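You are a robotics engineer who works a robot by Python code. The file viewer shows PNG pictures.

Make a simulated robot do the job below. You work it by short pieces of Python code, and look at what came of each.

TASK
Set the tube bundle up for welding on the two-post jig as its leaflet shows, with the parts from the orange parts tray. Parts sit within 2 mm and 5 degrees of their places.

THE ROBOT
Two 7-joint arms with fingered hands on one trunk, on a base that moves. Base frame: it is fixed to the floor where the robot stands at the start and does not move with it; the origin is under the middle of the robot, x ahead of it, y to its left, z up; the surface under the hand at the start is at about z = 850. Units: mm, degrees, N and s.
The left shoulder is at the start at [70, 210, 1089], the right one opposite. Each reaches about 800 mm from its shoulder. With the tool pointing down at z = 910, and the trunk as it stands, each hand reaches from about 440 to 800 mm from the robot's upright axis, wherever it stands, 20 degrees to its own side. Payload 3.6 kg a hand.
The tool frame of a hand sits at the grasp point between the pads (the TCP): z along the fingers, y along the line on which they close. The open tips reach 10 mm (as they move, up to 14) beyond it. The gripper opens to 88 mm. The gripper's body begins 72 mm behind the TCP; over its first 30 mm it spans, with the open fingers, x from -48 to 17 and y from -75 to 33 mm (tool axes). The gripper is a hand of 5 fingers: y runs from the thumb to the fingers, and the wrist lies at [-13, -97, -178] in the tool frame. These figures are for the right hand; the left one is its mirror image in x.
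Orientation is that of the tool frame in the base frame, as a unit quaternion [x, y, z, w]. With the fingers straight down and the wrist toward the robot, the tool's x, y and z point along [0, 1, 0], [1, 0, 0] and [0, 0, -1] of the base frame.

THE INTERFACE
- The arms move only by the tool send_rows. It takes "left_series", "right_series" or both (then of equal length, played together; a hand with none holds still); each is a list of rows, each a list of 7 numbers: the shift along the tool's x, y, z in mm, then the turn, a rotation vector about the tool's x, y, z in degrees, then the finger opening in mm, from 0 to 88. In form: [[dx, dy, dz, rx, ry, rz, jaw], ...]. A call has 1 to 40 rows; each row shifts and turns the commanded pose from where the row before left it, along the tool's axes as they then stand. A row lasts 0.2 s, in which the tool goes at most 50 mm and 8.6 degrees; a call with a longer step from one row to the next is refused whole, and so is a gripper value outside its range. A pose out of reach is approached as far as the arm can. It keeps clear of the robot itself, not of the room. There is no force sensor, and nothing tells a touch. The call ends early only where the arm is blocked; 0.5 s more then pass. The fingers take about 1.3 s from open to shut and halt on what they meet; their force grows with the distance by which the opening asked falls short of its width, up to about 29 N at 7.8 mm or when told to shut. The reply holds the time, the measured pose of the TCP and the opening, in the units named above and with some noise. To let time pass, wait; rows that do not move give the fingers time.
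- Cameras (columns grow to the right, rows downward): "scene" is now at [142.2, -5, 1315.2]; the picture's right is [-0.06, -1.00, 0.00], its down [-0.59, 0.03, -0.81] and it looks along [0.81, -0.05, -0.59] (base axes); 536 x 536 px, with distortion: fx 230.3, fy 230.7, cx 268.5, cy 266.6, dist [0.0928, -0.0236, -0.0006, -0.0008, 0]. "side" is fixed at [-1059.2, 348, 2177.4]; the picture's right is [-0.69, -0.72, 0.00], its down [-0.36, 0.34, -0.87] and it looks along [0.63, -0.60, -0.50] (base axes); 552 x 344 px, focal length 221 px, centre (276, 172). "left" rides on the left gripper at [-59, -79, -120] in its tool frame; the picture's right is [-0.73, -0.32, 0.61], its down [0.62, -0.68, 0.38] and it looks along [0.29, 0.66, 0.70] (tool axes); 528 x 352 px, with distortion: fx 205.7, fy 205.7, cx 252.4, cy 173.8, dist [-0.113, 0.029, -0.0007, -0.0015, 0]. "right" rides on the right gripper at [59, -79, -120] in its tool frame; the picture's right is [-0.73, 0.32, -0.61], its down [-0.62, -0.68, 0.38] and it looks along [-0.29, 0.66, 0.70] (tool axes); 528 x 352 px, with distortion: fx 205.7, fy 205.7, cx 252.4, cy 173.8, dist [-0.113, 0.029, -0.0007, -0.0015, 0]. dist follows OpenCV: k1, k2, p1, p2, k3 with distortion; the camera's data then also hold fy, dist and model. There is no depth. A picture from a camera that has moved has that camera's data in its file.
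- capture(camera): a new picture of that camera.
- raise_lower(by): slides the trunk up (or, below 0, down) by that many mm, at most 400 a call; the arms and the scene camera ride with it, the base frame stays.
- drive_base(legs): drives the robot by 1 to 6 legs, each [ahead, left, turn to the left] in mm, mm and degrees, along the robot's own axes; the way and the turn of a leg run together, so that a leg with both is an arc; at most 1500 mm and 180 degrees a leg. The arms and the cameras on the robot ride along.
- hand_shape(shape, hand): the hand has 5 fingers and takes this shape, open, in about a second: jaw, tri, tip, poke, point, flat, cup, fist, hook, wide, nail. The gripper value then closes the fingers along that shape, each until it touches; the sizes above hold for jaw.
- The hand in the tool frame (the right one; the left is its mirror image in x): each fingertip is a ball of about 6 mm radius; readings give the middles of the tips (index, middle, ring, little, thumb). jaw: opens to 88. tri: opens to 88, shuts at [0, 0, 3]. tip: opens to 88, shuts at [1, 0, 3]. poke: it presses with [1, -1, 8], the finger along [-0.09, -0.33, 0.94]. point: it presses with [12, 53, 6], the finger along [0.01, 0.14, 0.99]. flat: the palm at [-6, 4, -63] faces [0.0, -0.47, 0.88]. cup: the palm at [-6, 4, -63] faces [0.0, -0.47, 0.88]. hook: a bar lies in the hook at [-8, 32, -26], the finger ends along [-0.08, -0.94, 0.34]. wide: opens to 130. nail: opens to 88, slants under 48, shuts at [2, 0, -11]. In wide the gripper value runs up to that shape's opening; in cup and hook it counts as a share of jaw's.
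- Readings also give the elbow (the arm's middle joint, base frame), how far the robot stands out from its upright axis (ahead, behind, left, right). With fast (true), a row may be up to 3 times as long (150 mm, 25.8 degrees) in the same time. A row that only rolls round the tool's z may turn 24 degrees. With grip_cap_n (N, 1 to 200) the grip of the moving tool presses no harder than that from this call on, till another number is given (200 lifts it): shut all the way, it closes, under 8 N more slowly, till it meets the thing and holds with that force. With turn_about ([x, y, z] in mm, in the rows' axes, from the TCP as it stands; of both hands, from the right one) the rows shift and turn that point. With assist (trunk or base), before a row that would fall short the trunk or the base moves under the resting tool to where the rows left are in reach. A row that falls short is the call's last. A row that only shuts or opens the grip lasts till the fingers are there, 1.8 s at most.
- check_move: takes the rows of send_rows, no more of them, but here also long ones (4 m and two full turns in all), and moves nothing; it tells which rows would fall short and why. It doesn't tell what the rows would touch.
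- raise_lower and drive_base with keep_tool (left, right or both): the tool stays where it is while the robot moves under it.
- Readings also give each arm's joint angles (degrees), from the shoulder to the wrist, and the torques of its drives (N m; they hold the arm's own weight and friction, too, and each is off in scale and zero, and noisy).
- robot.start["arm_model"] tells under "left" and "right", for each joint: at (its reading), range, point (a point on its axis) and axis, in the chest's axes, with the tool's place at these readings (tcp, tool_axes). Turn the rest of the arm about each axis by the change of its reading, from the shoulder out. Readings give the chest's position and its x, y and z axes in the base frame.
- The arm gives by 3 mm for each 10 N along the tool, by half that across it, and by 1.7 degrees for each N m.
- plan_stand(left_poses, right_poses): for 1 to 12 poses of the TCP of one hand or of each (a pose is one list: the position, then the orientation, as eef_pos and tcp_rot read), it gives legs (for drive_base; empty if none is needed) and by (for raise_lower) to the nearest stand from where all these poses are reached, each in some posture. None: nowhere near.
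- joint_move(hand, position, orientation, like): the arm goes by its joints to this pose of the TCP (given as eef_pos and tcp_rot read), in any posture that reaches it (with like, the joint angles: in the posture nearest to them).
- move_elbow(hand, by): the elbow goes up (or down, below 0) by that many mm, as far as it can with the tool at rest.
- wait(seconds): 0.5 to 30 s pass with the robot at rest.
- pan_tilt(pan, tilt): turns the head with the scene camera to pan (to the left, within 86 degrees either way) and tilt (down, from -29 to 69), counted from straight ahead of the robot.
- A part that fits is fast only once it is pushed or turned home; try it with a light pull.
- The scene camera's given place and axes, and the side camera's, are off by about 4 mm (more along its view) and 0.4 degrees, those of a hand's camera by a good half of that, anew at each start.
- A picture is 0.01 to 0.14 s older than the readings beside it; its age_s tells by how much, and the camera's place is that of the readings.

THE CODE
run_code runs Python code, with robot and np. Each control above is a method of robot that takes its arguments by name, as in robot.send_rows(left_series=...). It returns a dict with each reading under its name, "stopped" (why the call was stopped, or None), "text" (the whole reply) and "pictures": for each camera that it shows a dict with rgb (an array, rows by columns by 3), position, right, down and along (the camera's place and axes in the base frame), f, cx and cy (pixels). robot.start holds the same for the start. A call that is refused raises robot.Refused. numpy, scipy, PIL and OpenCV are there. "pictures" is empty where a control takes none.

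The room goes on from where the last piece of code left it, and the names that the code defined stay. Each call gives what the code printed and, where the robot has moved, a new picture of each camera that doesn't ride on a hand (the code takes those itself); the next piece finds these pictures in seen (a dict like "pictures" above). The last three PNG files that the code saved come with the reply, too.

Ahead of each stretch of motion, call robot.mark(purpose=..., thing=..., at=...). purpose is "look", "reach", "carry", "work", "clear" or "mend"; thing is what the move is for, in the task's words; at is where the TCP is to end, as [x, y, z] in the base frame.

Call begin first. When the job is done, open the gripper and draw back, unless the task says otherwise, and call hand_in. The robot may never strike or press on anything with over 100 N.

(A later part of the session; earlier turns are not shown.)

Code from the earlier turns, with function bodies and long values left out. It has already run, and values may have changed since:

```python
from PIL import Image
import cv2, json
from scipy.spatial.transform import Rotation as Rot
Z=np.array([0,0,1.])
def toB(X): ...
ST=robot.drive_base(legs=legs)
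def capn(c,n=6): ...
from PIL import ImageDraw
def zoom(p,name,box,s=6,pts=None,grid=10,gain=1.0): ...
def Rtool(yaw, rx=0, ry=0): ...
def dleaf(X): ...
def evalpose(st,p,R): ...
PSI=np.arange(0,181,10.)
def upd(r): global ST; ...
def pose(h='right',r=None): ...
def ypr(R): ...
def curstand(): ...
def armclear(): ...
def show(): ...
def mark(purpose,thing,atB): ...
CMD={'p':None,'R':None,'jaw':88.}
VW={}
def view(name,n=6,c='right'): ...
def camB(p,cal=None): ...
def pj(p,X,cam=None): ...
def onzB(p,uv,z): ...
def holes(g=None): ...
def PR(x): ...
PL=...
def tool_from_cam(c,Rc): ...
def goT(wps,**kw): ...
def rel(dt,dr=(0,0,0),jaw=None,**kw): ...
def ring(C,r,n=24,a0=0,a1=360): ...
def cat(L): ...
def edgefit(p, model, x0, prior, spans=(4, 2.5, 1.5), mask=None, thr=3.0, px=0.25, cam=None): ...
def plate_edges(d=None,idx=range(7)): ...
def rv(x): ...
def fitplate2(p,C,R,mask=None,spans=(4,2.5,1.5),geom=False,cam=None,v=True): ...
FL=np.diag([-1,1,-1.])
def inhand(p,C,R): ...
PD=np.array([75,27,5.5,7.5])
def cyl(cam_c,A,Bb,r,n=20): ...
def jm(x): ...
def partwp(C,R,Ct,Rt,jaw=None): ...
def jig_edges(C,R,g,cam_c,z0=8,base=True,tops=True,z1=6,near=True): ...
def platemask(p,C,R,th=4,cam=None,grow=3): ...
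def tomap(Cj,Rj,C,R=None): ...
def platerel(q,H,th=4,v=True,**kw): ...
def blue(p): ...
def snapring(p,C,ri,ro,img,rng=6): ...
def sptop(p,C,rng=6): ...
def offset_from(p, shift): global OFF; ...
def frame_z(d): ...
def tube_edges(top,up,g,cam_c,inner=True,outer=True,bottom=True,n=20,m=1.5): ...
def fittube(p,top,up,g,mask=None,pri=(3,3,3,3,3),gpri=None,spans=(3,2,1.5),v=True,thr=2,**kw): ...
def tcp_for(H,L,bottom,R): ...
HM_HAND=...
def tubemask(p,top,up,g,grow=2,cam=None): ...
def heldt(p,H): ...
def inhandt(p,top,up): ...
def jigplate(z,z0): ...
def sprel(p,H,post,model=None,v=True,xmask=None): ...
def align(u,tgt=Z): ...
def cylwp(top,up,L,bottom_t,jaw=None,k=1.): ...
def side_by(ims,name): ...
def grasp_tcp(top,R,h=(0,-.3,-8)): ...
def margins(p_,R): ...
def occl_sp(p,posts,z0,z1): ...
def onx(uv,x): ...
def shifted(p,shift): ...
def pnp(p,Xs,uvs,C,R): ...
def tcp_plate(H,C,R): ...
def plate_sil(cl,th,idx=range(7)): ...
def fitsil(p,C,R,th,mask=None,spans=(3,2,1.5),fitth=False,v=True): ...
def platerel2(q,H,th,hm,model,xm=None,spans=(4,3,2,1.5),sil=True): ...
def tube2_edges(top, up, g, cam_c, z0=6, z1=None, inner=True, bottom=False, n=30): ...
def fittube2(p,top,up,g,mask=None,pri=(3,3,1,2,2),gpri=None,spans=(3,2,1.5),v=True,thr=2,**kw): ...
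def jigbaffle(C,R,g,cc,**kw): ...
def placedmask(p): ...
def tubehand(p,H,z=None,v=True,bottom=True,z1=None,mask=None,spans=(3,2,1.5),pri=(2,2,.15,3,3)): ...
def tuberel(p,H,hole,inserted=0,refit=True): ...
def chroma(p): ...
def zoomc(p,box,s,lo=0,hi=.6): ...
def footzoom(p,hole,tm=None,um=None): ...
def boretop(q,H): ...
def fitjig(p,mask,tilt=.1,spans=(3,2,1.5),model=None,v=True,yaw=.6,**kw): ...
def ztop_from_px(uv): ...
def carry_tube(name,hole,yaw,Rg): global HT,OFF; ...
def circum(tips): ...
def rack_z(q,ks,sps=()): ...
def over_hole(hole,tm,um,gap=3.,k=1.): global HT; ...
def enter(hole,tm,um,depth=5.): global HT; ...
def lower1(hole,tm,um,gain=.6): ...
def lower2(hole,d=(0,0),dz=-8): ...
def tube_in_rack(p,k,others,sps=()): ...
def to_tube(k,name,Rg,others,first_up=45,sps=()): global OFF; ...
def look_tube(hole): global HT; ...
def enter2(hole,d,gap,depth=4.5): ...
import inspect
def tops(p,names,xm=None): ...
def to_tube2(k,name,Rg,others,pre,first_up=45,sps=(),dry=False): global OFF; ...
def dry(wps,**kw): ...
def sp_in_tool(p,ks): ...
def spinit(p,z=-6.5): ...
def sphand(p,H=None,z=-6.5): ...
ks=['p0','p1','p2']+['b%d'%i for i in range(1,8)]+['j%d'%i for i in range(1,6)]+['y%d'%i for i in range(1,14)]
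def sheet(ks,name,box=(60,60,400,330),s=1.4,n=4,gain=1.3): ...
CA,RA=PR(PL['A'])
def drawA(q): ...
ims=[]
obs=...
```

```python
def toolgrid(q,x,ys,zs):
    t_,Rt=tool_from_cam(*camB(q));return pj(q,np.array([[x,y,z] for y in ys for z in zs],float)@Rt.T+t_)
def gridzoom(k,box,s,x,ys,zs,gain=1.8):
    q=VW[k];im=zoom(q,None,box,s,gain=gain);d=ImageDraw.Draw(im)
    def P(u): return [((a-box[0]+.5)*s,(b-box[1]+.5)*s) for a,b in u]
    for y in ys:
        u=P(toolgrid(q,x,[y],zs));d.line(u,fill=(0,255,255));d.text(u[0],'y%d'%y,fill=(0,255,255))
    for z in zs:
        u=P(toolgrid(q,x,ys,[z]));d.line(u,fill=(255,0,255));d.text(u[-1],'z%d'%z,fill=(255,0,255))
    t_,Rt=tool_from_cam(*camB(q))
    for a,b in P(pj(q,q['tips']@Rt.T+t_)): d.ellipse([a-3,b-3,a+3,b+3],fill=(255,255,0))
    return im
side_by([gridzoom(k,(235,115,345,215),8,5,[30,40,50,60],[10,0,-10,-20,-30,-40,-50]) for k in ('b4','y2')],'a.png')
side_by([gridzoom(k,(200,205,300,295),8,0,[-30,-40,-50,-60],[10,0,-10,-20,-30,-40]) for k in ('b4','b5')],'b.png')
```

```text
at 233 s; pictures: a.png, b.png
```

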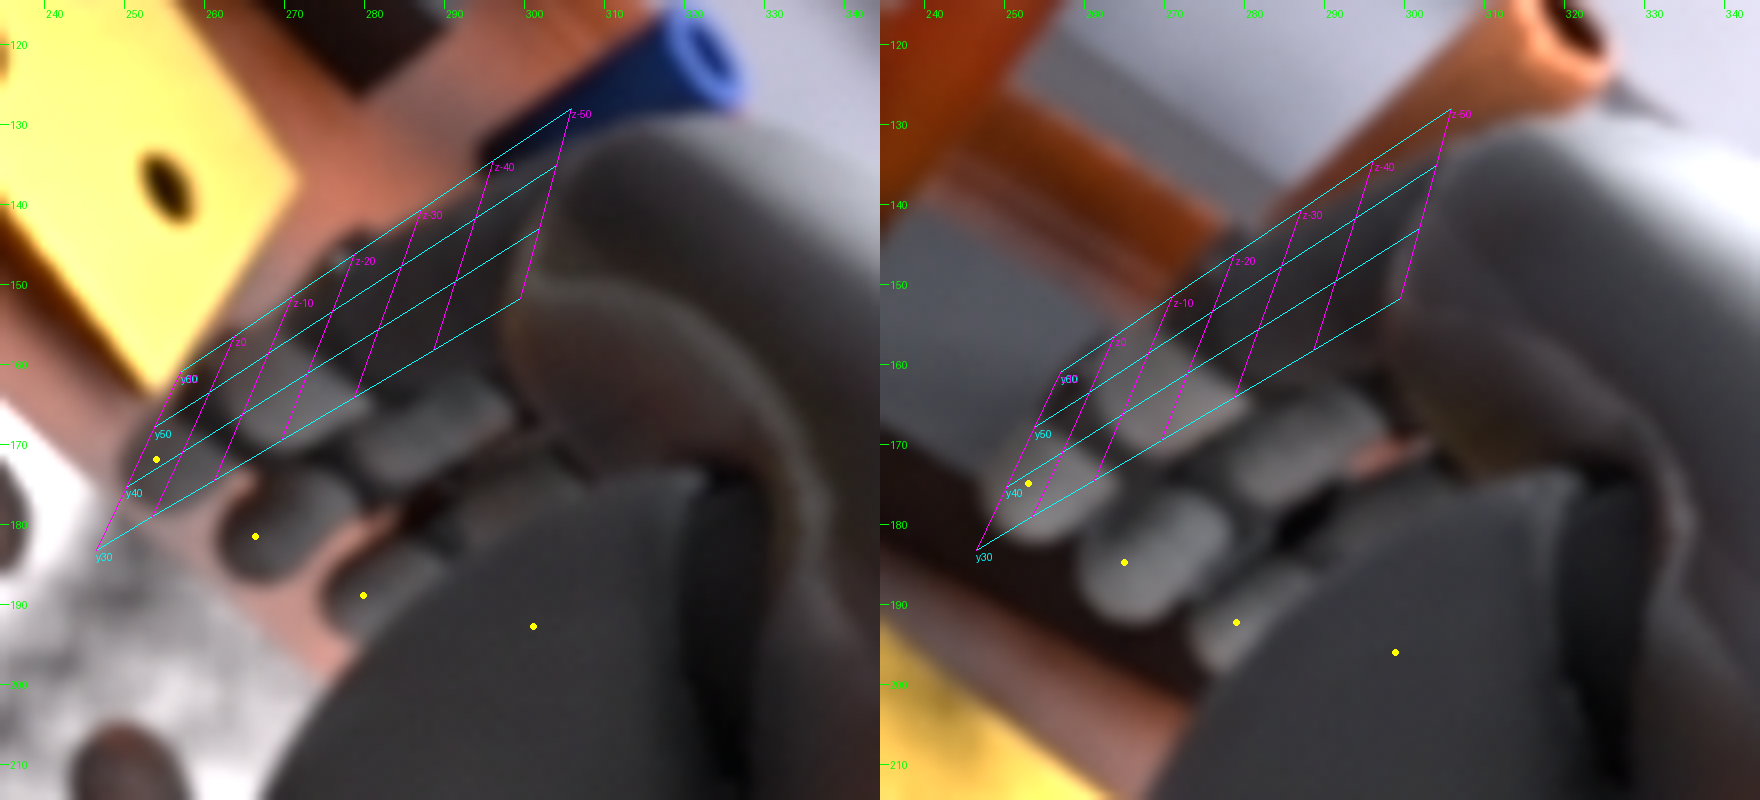

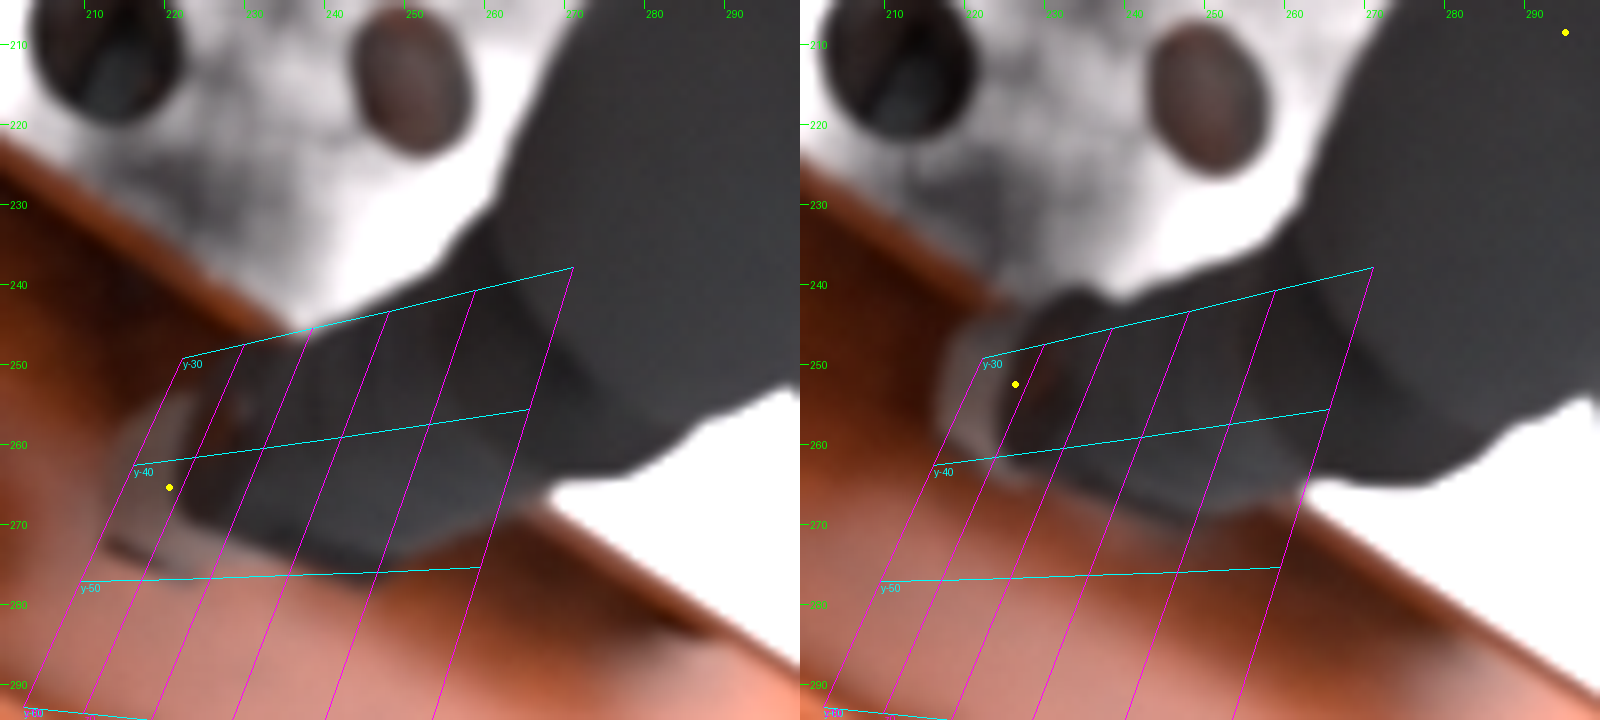

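```python
print([ (n,globals()[n]) for n in ('LF','LEAF','LC') if n in globals()])
st=np.array(curstand())
def ev(p_,R_,st=st,tag=''):
    r=evalpose(st,np.array(p_,float),R_)
    if r is None: print(tag,None);return
    q,m,cl,E,W=r;print(tag,'q4',round(q[0,3]),' '.join('%d:%d/%d'%(PSI[j],m[j],cl[j]) for j in range(9,16)))
for dz in (0,-30,30):
    print('dz',dz)
    for tag,p_,R_ in [('thumb in hole',(191,368,868),Rtool(180)),('thumb in hole y165',(193,381,868),Rtool(165)),('thumb y150',(198,393,868),Rtool(150)),('grasp flat',(255,364,869),Rtool(180)),('grasp flat rx6',(255,364,869),Rtool(180,6)),('hover',(191,368,920),Rtool(180))]:
        ev(p_,R_,st+[0,0,0,dz],tag)
side_by([zoom(VW['p2'],None,(0,120,260,352),3.5,gain=1.3),zoom(VW['b1'],None,(0,120,260,352),3.5,gain=1.3)],'a.png')
s_=capn('side',4);zoom(s_,'b.png',(120,150,240,250),9,gain=1.4)
```

```text
[]
dz 0
thumb in hole q4 45 90:39/-1 100:35/9 110:22/19 120:8/28 130:-6/33 140:-10/38 150:-4/41
thumb in hole y165 q4 51 90:47/-3 100:45/9 110:33/20 120:16/28 130:-3/35 140:-6/41 150:-5/44
thumb y150 q4 57 90:49/-5 100:44/8 110:34/18 120:23/27 130:13/35 140:-8/39 150:-6/42
grasp flat q4 55 90:38/-4 100:38/9 110:25/22 120:11/32 130:-5/40 140:-10/47 150:-4/52
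grasp flat rx6 q4 56 90:36/2 100:41/16 110:36/28 120:22/38 130:7/46 140:-9/53 150:-5/57
hover q4 59 90:38/31 100:42/45 110:29/56 120:15/66 130:-1/73 140:-12/77 150:-6/81
dz -30
thumb in hole q4 54 90:39/-6 100:40/6 110:27/19 120:12/30 130:-3/38 140:-11/43 150:-5/47
thumb in hole y165 q4 59 90:47/-9 100:45/5 110:34/19 120:23/30 130:2/37 140:-9/44 150:-6/48
thumb y150 q4 64 90:51/-12 100:44/4 110:33/18 120:22/28 130:12/37 140:-11/42 150:-6/44
grasp flat q4 62 90:37/-12 100:42/4 110:29/20 120:14/32 130:-2/41 140:-11/49 150:-6/55
grasp flat rx6 q4 63 90:35/-5 100:40/11 110:35/26 120:24/38 130:10/47 140:-7/55 150:-6/59
hover q4 64 90:37/23 100:42/40 110:32/53 120:18/64 130:1/72 140:-14/77 150:-6/81
dz 30
thumb in hole q4 32 90:30/4 100:28/10 110:16/15 120:3/20 130:-9/24 140:-9/27 150:-4/29
thumb in hole y165 q4 41 90:39/2 100:38/10 110:24/17 120:8/23 130:-9/29 140:-5/33 150:-4/37
thumb y150 q4 48 90:45/-1 100:44/8 110:34/16 120:24/24 130:2/31 140:-2/34 150:-5/36
grasp flat q4 46 90:38/4 100:33/13 110:21/21 120:7/29 130:-7/36 140:-8/42 150:-3/47
grasp flat rx6 q4 47 90:37/9 100:41/19 110:31/28 120:18/36 130:3/43 140:-11/49 150:-4/52
hover q4 52 90:39/37 100:38/48 110:25/58 120:11/66 130:-4/71 140:-11/76 150:-5/79
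at 233 s; pictures: a.png, b.png
```

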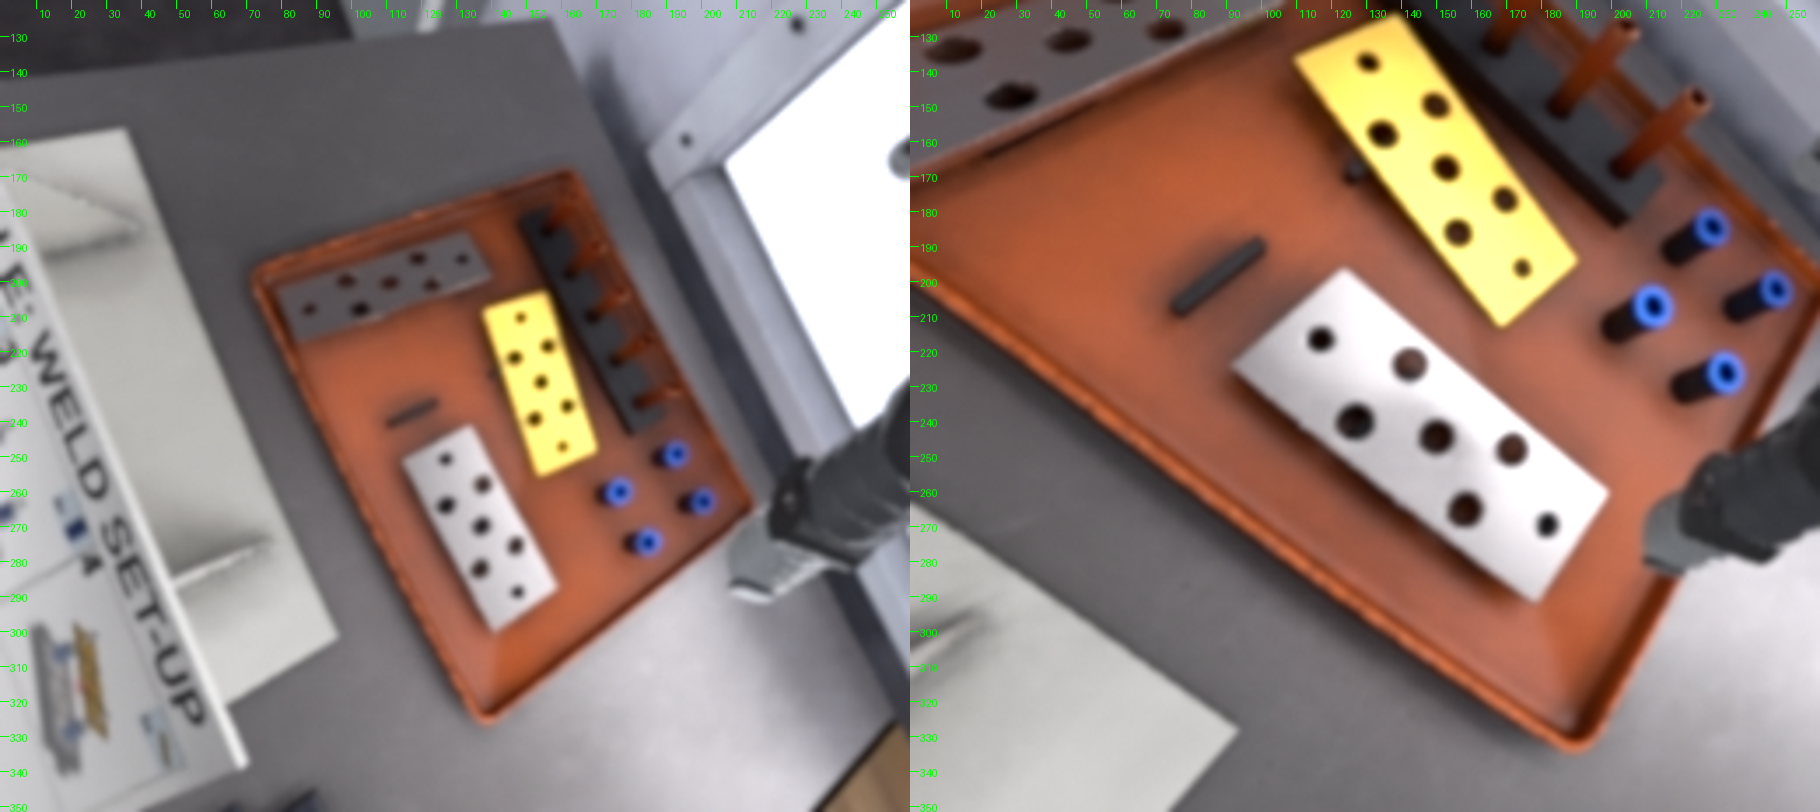

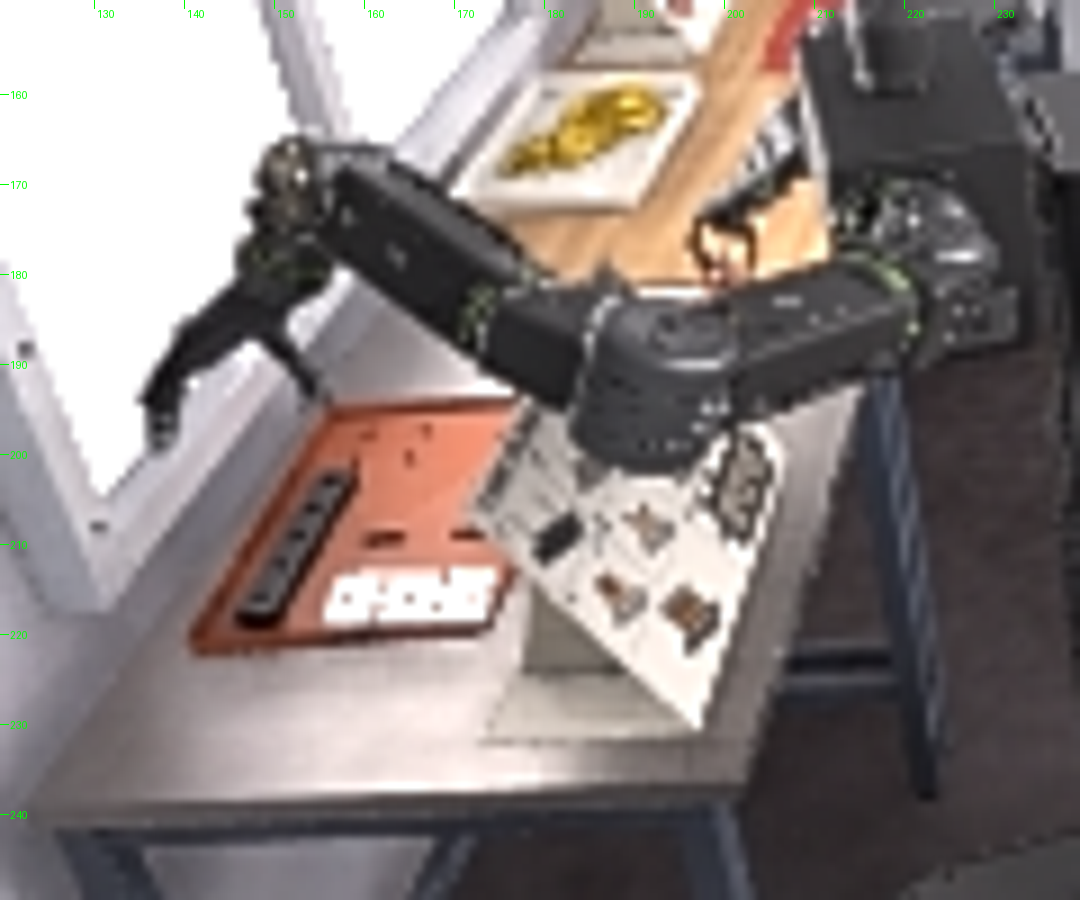

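```python
def orthov(q,u0,u1,v0,v1,z,s=3,gain=1.6):
    U,V=np.meshgrid(np.arange(u0,u1,1/s),np.arange(v1,v0,-1/s));X=np.c_[U.ravel(),V.ravel(),np.full(U.size,z)]
    uv=pj(q,X).astype(np.float32).reshape(U.shape+(2,))
    o,Rc=camB(q)[0],camB(q)[1]
    im=cv2.remap(np.clip(np.asarray(q['rgb'],float)*gain,0,255).astype(np.uint8),uv[...,0],uv[...,1],cv2.INTER_CUBIC)
    im=Image.fromarray(im);d=ImageDraw.Draw(im)
    for u in range((u0//20+1)*20,u1,20): d.line([((u-u0)*s,0),((u-u0)*s,6)],fill=(0,255,0));d.text(((u-u0)*s+1,6),str(u),fill=(0,255,0))
    for v in range((v0//20+1)*20,v1,20): d.line([(0,(v1-v)*s),(6,(v1-v)*s)],fill=(0,255,0));d.text((8,(v1-v)*s-5),str(v),fill=(0,255,0))
    return im
side_by([orthov(VW[k],180,470,280,480,865,3) for k in ('y1','b1')],'a.png')
side_by([orthov(VW[k],180,470,280,480,865,3,2) for k in ('g2','g3')],'b.png')
side_by([orthov(VW[k],180,470,280,480,865,3,2) for k in ('g1b','b3')],'c.png')
```

```text
at 233 s; pictures: a.png, b.png, c.png
```

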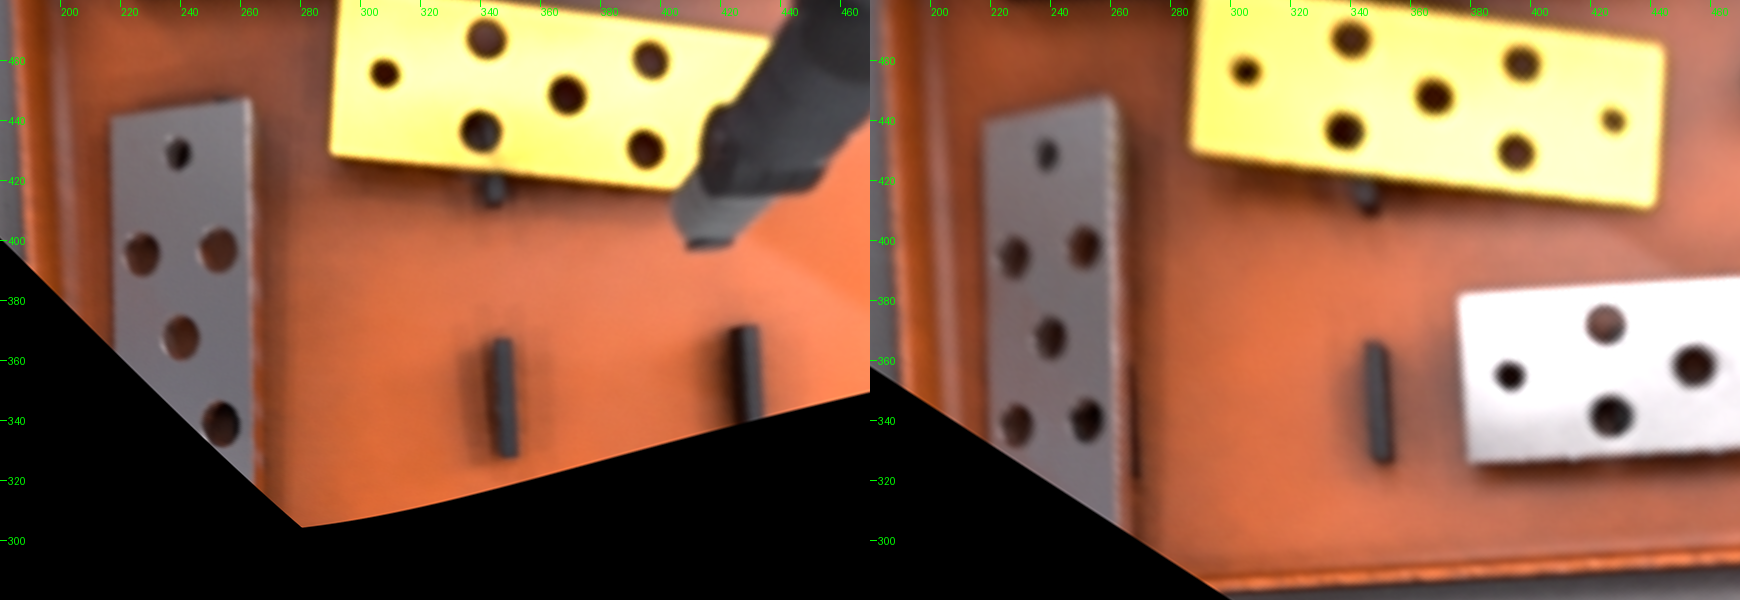

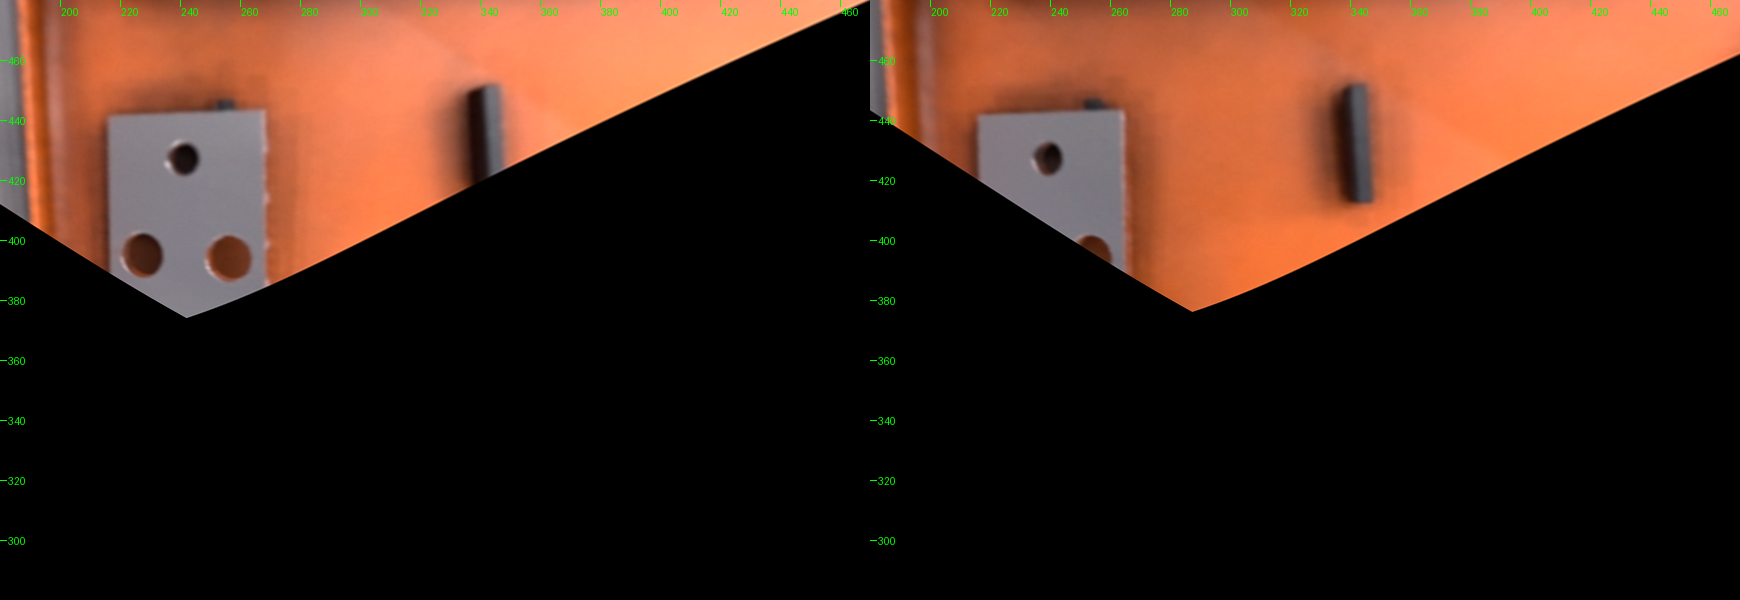

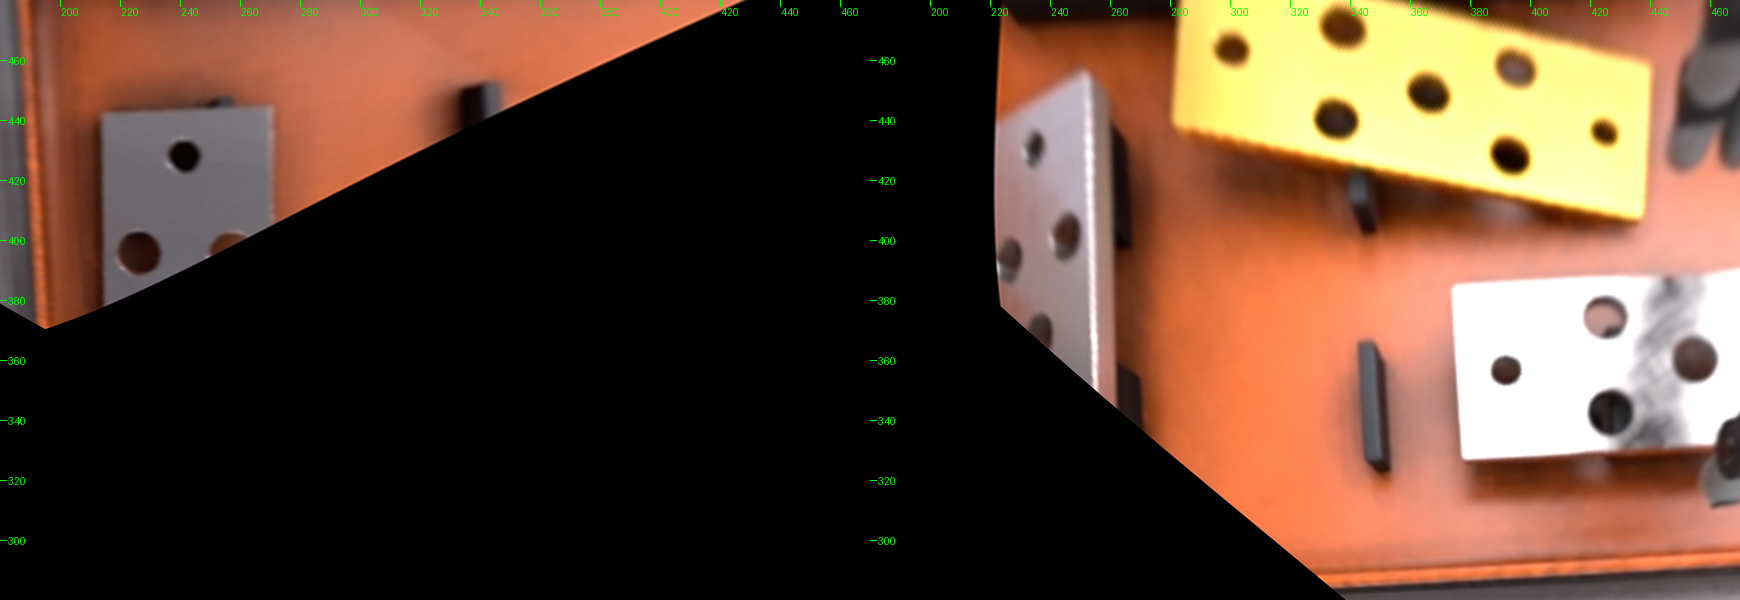

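```python
Rd=Rtool(180,0,5)
for tag,p_ in [('hover',(197,368,915)),('thumb',(197,368,870)),('end',(215,368,875)),('grasp',(258,364,871))]: ev(p_,Rd,st,tag)
OFF=np.array([-3.,.5,-1.]);c0=CMD['p']+OFF
wpsA=[(c0+[0,0,55],CMD['R'],None),([610,340,1015],Rtool(105),60),([400,405,985],Rtool(150,0,3),76),([215,372,945],Rd,76),([197,368,920],Rd,76)]
rows,Pk,Rk=dry(wpsA,v=42,blend=25)
for P_,R_ in zip(Pk,Rk):
    r=evalpose(st,P_,R_);q,m,cl,E,W=r
    print(P_.round(),round(ypr(R_)[0]),'cam',round(dleaf(P_+R_@np.array([59,-79,-120.]))),'wrist',round(dleaf(W)),' '.join('%d:%d/%d'%(PSI[j],m[j],cl[j]) for j in range(8,14)))
```

```text
hover q4 51 90:32/29 100:36/42 110:23/53 120:10/62 130:-3/69 140:-13/75 150:-5/78
thumb q4 37 90:32/0 100:30/9 110:18/17 120:5/24 130:-6/30 140:-11/35 150:-4/37
end q4 42 90:32/4 100:32/14 110:20/23 120:7/32 130:-6/39 140:-12/43 150:-4/47
grasp q4 49 90:32/-1 100:34/11 110:22/23 120:8/33 130:-4/40 140:-12/46 150:-3/51
19 every row is in reach
right fingertips at the last pose, as now bent (base frame): [[647.0, 38.0, 917.0], [656.0, 49.0, 915.0], [689.0, 44.0, 964.0], [697.0, 51.0, 969.0], [685.0, 14.0, 916.0]]
[711. 158. 959.] 78 cam 176 wrist 263 80:6/213 90:3/213 100:9/213 110:12/213 120:14/213 130:18/213
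[711. 158. 977.] 78 cam 180 wrist 269 80:4/218 90:3/218 100:8/218 110:14/218 120:19/218 130:23/218
[ 706.  168. 1011.] 79 cam 182 wrist 270 80:2/220 90:5/220 100:10/220 110:15/220 120:19/220 130:20/220
[ 686.  204. 1014.] 85 cam 158 wrist 245 80:8/195 90:13/195 100:18/195 110:22/195 120:22/195 130:22/195
[ 666.  241. 1015.] 90 cam 135 wrist 222 80:14/172 90:17/172 100:21/172 110:26/172 120:26/172 130:26/172
[ 647.  277. 1015.] 96 cam 116 wrist 204 80:15/154 90:12/154 100:19/154 110:31/154 120:31/154 130:31/154
[ 627.  314. 1016.] 101 cam 106 wrist 194 80:25/143 90:14/143 100:12/143 110:36/143 120:36/143 130:36/143
[ 601.  342. 1014.] 107 cam 100 wrist 185 80:32/134 90:30/134 100:16/134 110:41/134 120:41/134 130:41/134
[ 567.  354. 1009.] 115 cam 87 wrist 171 80:32/121 90:40/121 100:43/121 110:10/121 120:28/121 130:28/121
[ 533.  364. 1005.] 122 cam 79 wrist 161 80:33/108 90:40/110 100:46/110 110:31/110 120:5/110 130:14/110
[ 498.  375. 1000.] 130 cam 80 wrist 156 80:33/97 90:40/101 100:48/103 110:34/105 120:4/105 130:3/105
[463. 386. 995.] 137 cam 90 wrist 158 80:33/87 90:40/94 100:47/99 110:35/102 120:12/104 130:-4/106
[429. 397. 990.] 144 cam 104 wrist 168 80:32/79 90:38/88 100:45/95 110:35/100 120:16/105 130:1/109
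[393. 402. 984.] 152 cam 115 wrist 179 80:31/68 90:37/79 100:43/88 110:36/96 120:20/104 130:6/108
[352. 395. 975.] 158 cam 116 wrist 183 80:30/53 90:36/66 100:42/78 110:36/88 120:21/96 130:5/103
[312. 388. 966.] 165 cam 118 wrist 186 80:29/41 90:35/57 100:41/70 110:35/82 120:20/93 130:2/102
[272. 381. 958.] 171 cam 121 wrist 191 80:28/34 90:34/51 100:39/66 110:31/81 120:17/91 130:0/100
[232. 374. 949.] 178 cam 126 wrist 195 80:26/31 90:31/48 100:36/64 110:27/77 120:14/88 130:0/95
[209. 369. 933.] 180 cam 130 wrist 195 80:27/25 90:31/40 100:36/54 110:25/66 120:12/76 130:-2/84
[200. 368. 921.] 180 cam 134 wrist 193 80:28/18 90:32/32 100:36/46 110:24/57 120:11/66 130:-3/74
at 233 s; pictures: scene, side
```

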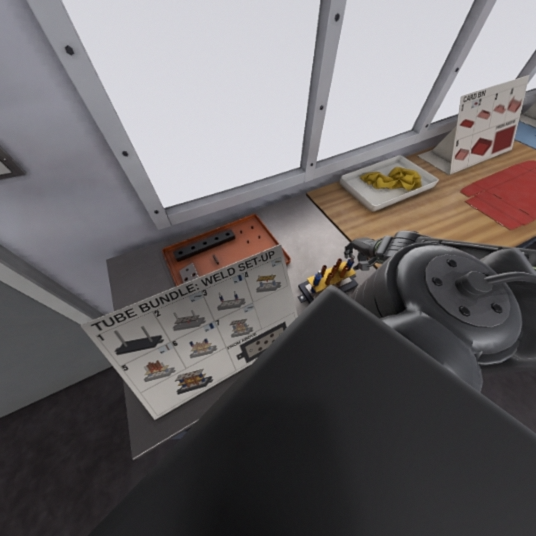

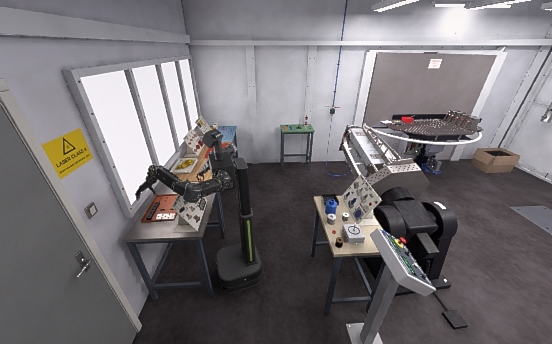

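```python
Rd=Rtool(178,3,1)
for tag,p_ in [('hover',(197,368,925)),('thumb',(197,369,868)),('end',(215,369,873))]: ev(p_,Rd,st,tag)
ev((258,364,871),Rtool(180,2,2),st,'grasp')
mark('reach','steel plate',[197,369,868])
wpsA=[(c0+[0,0,55],CMD['R'],None),([610,340,1015],Rtool(105),60),([400,405,985],Rtool(148,2,0),80),([225,374,950],Rtool(176,3,1),88),([197,369,925],Rd,88)]
goT(wpsA,v=42,blend=25)
upd(robot.hand_shape(shape='jaw',hand='right'));CMD['jaw']=88.;show();print(ST['right_fingertips'],toB(ST['right_elbow']).round())
p=view('a1',8)
C_,R_,i=fitplate2(p,CA,RA,HM_HAND)
zoom(p,'a.png',(60,120,360,352),4.5,i['uv'],gain=1.5)
```

```text
hover q4 60 90:36/37 100:41/51 110:34/63 120:21/72 130:5/79 140:-12/84 150:-6/87
thumb q4 45 90:38/1 100:40/12 110:27/23 120:14/31 130:0/37 140:-15/41 150:-5/45
end q4 50 90:38/4 100:42/16 110:29/28 120:15/36 130:0/43 140:-15/49 150:-5/53
grasp q4 54 90:35/0 100:39/13 110:27/26 120:13/35 130:-1/44 140:-15/50 150:-4/55
rows 19 err [-3.44, -0.49, -1.5] [0.24, -0.18, 0.05]
t 237.6 tcp [196.6 368.  924.5] yaw,rx,ry [178.06, 3.17, 0.76] open 81.5 q [  70.   29. -100.   63.  112.  -39.  -52.] psi/clear [98. 50. 69.] stand [ 264.3 -213.1  108.  1338. ]
t 238.5 tcp [196.9 368.4 924.5] yaw,rx,ry [178.07, 3.13, 0.86] open 81.9 q [  70.   29. -100.   63.  112.  -40.  -52.] psi/clear [100.  52.  72.] stand [ 264.3 -213.1  108.  1338. ]
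[[4.7, 48.7, 2.0], [-8.3, 50.6, 2.5], [-23.7, 43.3, 1.4], [-37.2, 39.0, -11.4], [0.3, -49.8, 0.5]] [ 481.  204. 1240.]
plate [239.04, 368.47, 870.04] [90.48, -1.02, -17.91] [] n 310 med 0.181 sd [0.03, 0.04, 0.15, 0.13, 0.16, 0.04]
at 240 s; pictures: scene, side, a.png
```

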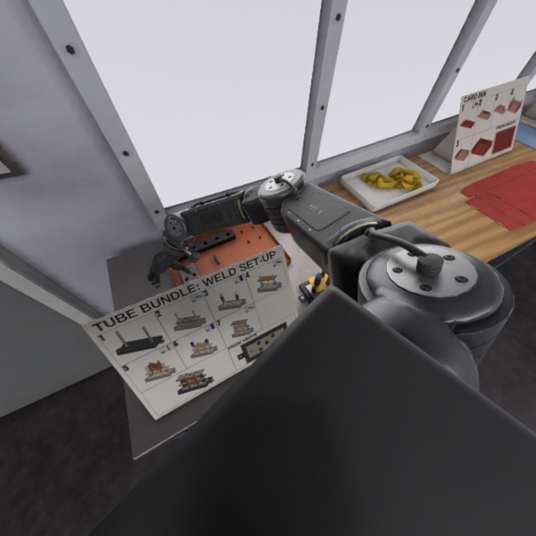

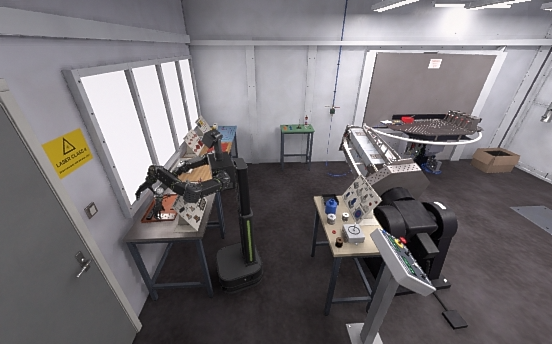

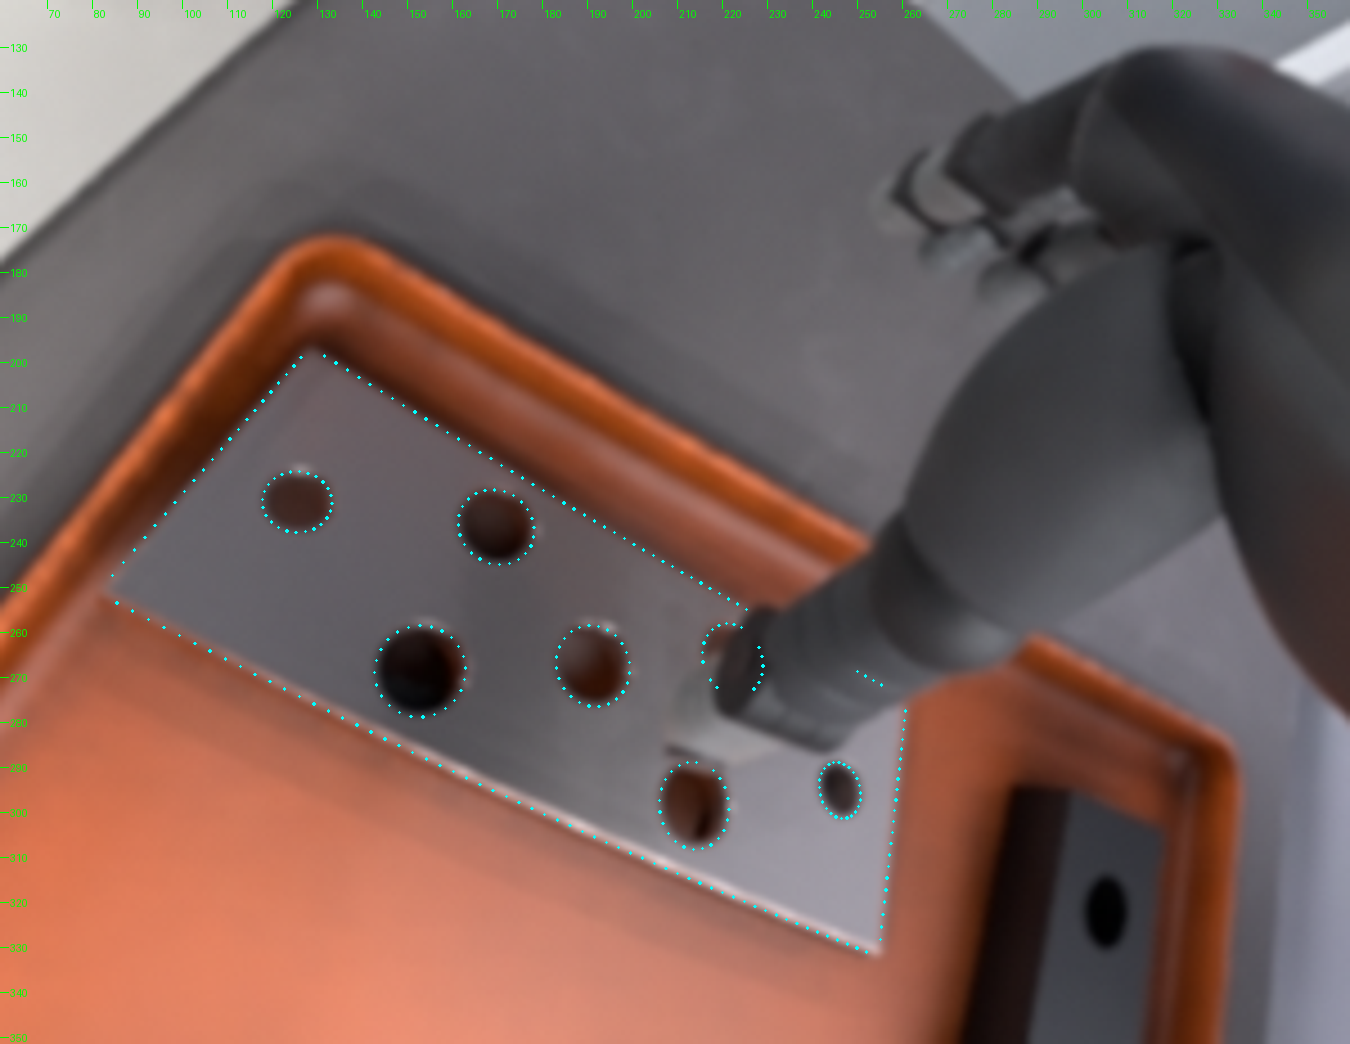

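```python
r=evalpose(curstand(),*pose());print([(int(PSI[j]),r[3][j].round().tolist()) for j in range(9,14)])
def holesfit(p,C,R,mask=None,idx=range(7),pri=(10,)*6,spans=(3,2,1.5)):
    H=holes([60,28,15])
    def model(x):
        X,T=cat([ring(H[i],PD[2] if i in(0,6) else PD[3]) for i in idx]);Rx=rv(x[3:6])@R;return X@Rx.T+C+x[:3],T@Rx.T
    x,i=edgefit(p,model,np.zeros(6),list(pri),spans,mask);C2=C+x[:3];R2=rv(x[3:6])@R
    print('holes',C2.round(2).tolist(),Rot.from_matrix(R2).as_euler('ZYX',degrees=True).round(2).tolist(),'n',i['n'],'med',i['med'],'sd',i['sd']);return C2,R2,i
def polym(pts):
    m=np.zeros((352,528),np.uint8);cv2.fillPoly(m,[np.array(pts,np.int32)],1);return m>0
HM_OPEN=HM_HAND|polym([(203,262),(226,250),(256,232),(275,195),(300,175),(345,175),(345,255),(290,268),(262,275),(244,291),(222,294),(203,290)])
C_,R_,i=fitplate2(p,C_,R_,HM_OPEN);holesfit(p,C_,R_,HM_OPEN)
H_=inhand(p,C_,R_);print(H_[0].round(2),holes([60,28,15]),PD)
for k in ('y1','b1','g1b','g2','p2'): print(k,end=' ');fitplate2(VW[k],CA,RA,HM_HAND)
```

```text
[(90, [483.0, 197.0, 1219.0]), (100, [478.0, 205.0, 1239.0]), (110, [469.0, 212.0, 1259.0]), (120, [458.0, 217.0, 1277.0]), (130, [443.0, 220.0, 1293.0])]
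plate [239.02, 368.46, 869.98] [90.48, -1.04, -17.89] [] n 274 med 0.164 sd [0.04, 0.04, 0.16, 0.14, 0.17, 0.04]
holes [238.64, 368.54, 869.09] [90.57, -1.35, -19.28] n 131 med 0.195 sd [0.05, 0.06, 0.23, 0.22, 0.42, 0.07]
[ -2.4 -39.8  57.5] [[-60   0   0]
 [-28  15   0]
 [-28 -15   0]
 [  0   0   0]
 [ 28  15   0]
 [ 28 -15   0]
 [ 60   0   0]] [75.  27.   5.5  7.5]
y1 plate [241.64, 367.35, 868.38] [90.05, -1.43, -17.42] [] n 218 med 0.208 sd [0.21, 0.06, 0.62, 0.48, 0.18, 0.14]
b1 plate [243.14, 366.32, 869.69] [90.69, -0.3, -17.24] [] n 264 med 0.197 sd [0.41, 0.2, 0.74, 0.33, 0.17, 0.17]
g1b plate [240.85, 367.74, 868.09] [91.02, -3.3, -18.94] [] n 117 med 0.15 sd [0.18, 0.05, 0.71, 0.73, 0.89, 0.18]
g2 plate [241.82, 367.0, 867.81] [90.65, -1.88, -18.73] [] n 136 med 0.198 sd [0.09, 0.04, 0.37, 0.41, 0.3, 0.12]
p2 plate [240.09, 366.56, 868.28] [90.09, -1.47, -17.25] [] n 332 med 0.255 sd [0.42, 0.21, 1.62, 0.77, 0.56, 0.2]
at 240 s; pictures: none, as the robot has not moved
```

```python
upd(robot.move_elbow(hand='right',by=33));show();print(ST['stopped'])
p=view('a2',6);C_,R_,i=fitplate2(p,C_,R_,HM_OPEN);H_=inhand(p,C_,R_);print(H_[0].round(2))
TH=np.array([0,-44,2.]);up_t=CMD['R'].T@Z
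d=H_[0]+[0,0,.4]+H_[1][:,2]*1.5+up_t*10-TH;print(d)
assert armclear()[0]>108
rel(d,jaw=76,v=16)
p=view('a3',8);print(p['tips'],p['open'])
C_,R_,i=fitplate2(p,C_,R_,HM_OPEN);H_=inhand(p,C_,R_);print(H_[0].round(2));C2,R2,_=holesfit(p,C_,R_,HM_OPEN);print(inhand(p,C2,R2)[0].round(2))
zoom(p,'a.png',(60,120,360,352),4.5,i['uv'],gain=1.5)
```

```text
t 242.4 tcp [196.4 368.4 924.6] yaw,rx,ry [178.02, 3.17, 0.76] open 81.9 q [  78.   27. -116.   62.  131.  -33.  -60.] psi/clear [112.  68.  99.] stand [ 263.8 -214.3  108.  1340.4]
None
plate [239.05, 368.49, 870.01] [90.5, -1.03, -17.9] [] n 276 med 0.155 sd [0.03, 0.04, 0.14, 0.13, 0.16, 0.04]
[ -2.4 -40.   57.6]
[-2.2  3.9 44.6]
rows 5 err [-3.73, 1.66, -2.55] [0.14, -0.13, 0.0]
t 245.3 tcp [194.8 371.6 878.7] yaw,rx,ry [178.02, 3.12, 0.86] open 78.9 q [  70.   22. -113.   51.  134.  -34.  -68.] psi/clear [111.  35.  61.] stand [ 263.8 -213.4  108.  1338.9]
[[  5.3  39.6   5.5]
 [ -8.6  44.8   2.6]
 [-23.1  45.9  -0.2]
 [-35.9  42.8 -12.7]
 [ -0.3 -39.5   4.3]] 78.9
plate [239.53, 367.52, 869.08] [90.52, -0.91, -18.0] [] n 262 med 0.156 sd [0.02, 0.03, 0.08, 0.09, 0.13, 0.03]
[  1.5 -43.1  12.6]
holes [239.39, 367.51, 868.69] [90.47, -1.12, -19.45] n 130 med 0.215 sd [0.05, 0.05, 0.15, 0.17, 0.29, 0.06]
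[  1.5 -42.9  13. ]
at 245 s; pictures: scene, side, a.png
```

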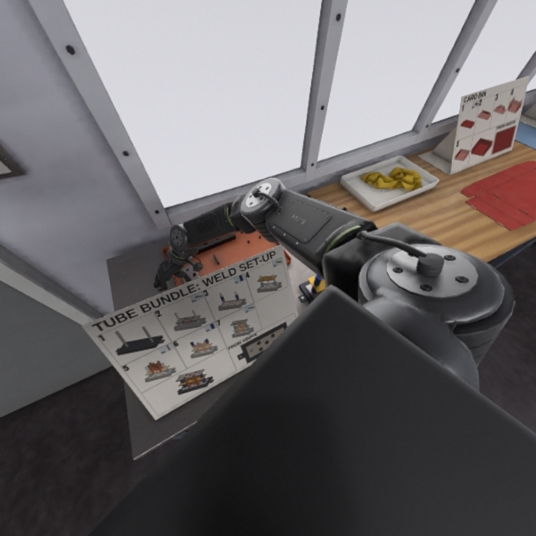

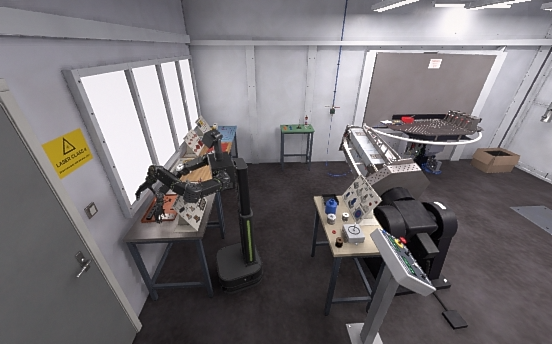

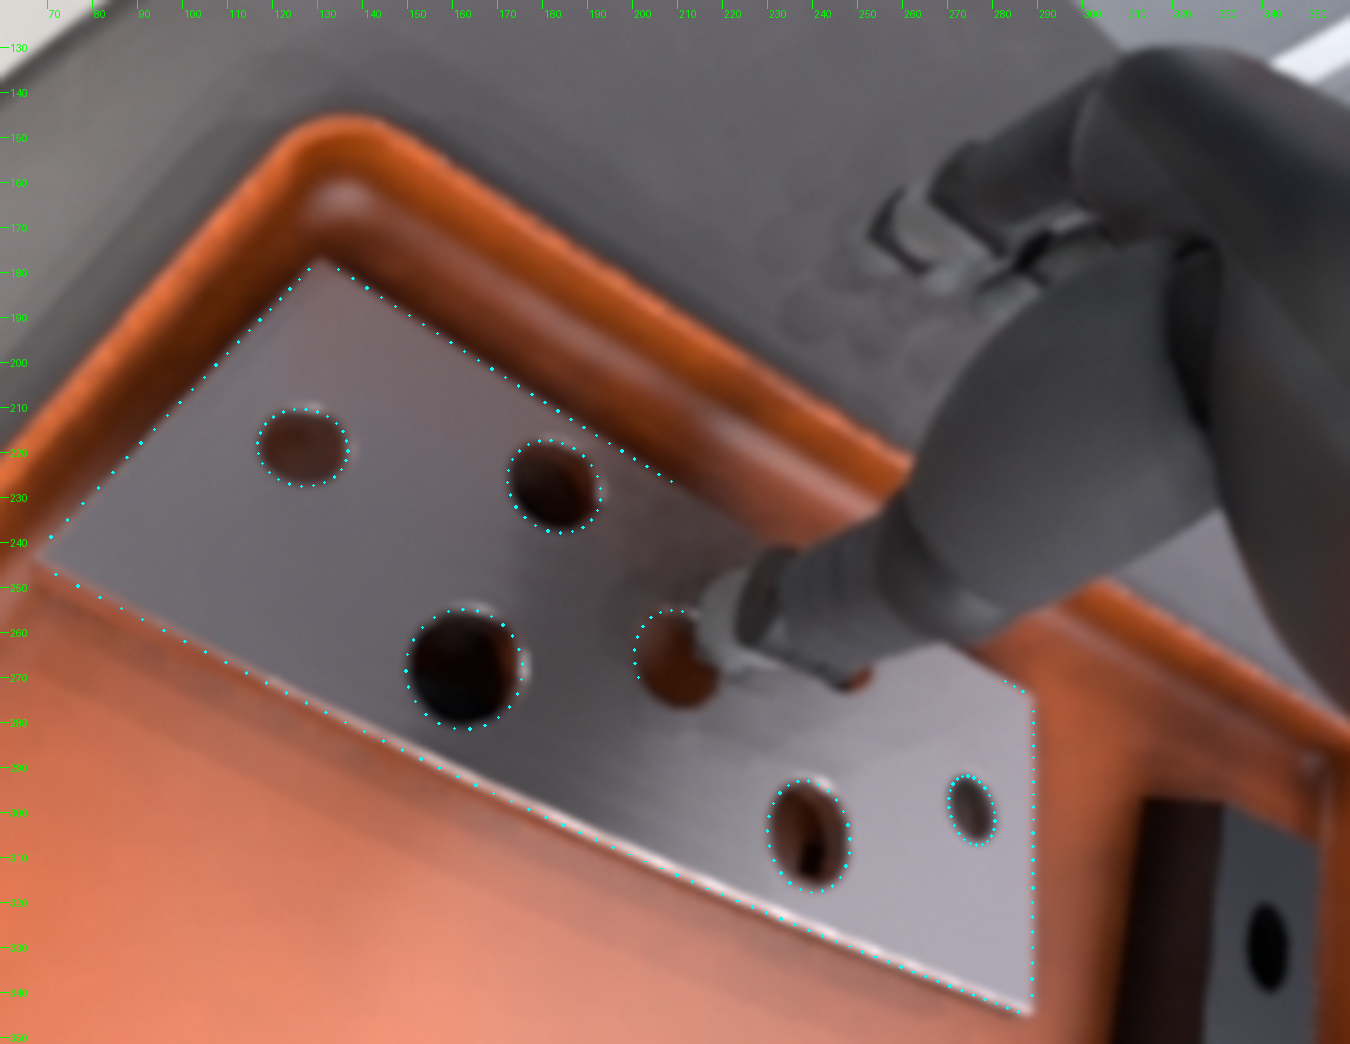

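```python
upd(robot.wait(seconds=.5));show();print(ST['right_fingertips'])
p=view('a4',8)
side_by([gridzoom(k,(190,225,280,295),7,0,[-30,-40,-50],[10,0,-10,-20],gain=1.5) for k in ('a3','a4','b4')],'a.png')
```

```text
t 245.8 tcp [194.8 371.8 878.9] yaw,rx,ry [178.02, 3.12, 0.86] open 79.0 q [  70.   22. -113.   51.  134.  -34.  -68.] psi/clear [110.  35.  61.] stand [ 263.9 -213.5  108.  1338.9]
[[3.5, 38.2, 5.3], [-9.3, 44.0, 2.8], [-23.1, 45.9, -0.2], [-35.9, 42.8, -12.7], [-0.2, -44.3, 3.0]]
at 246 s; pictures: scene, side, a.png
```

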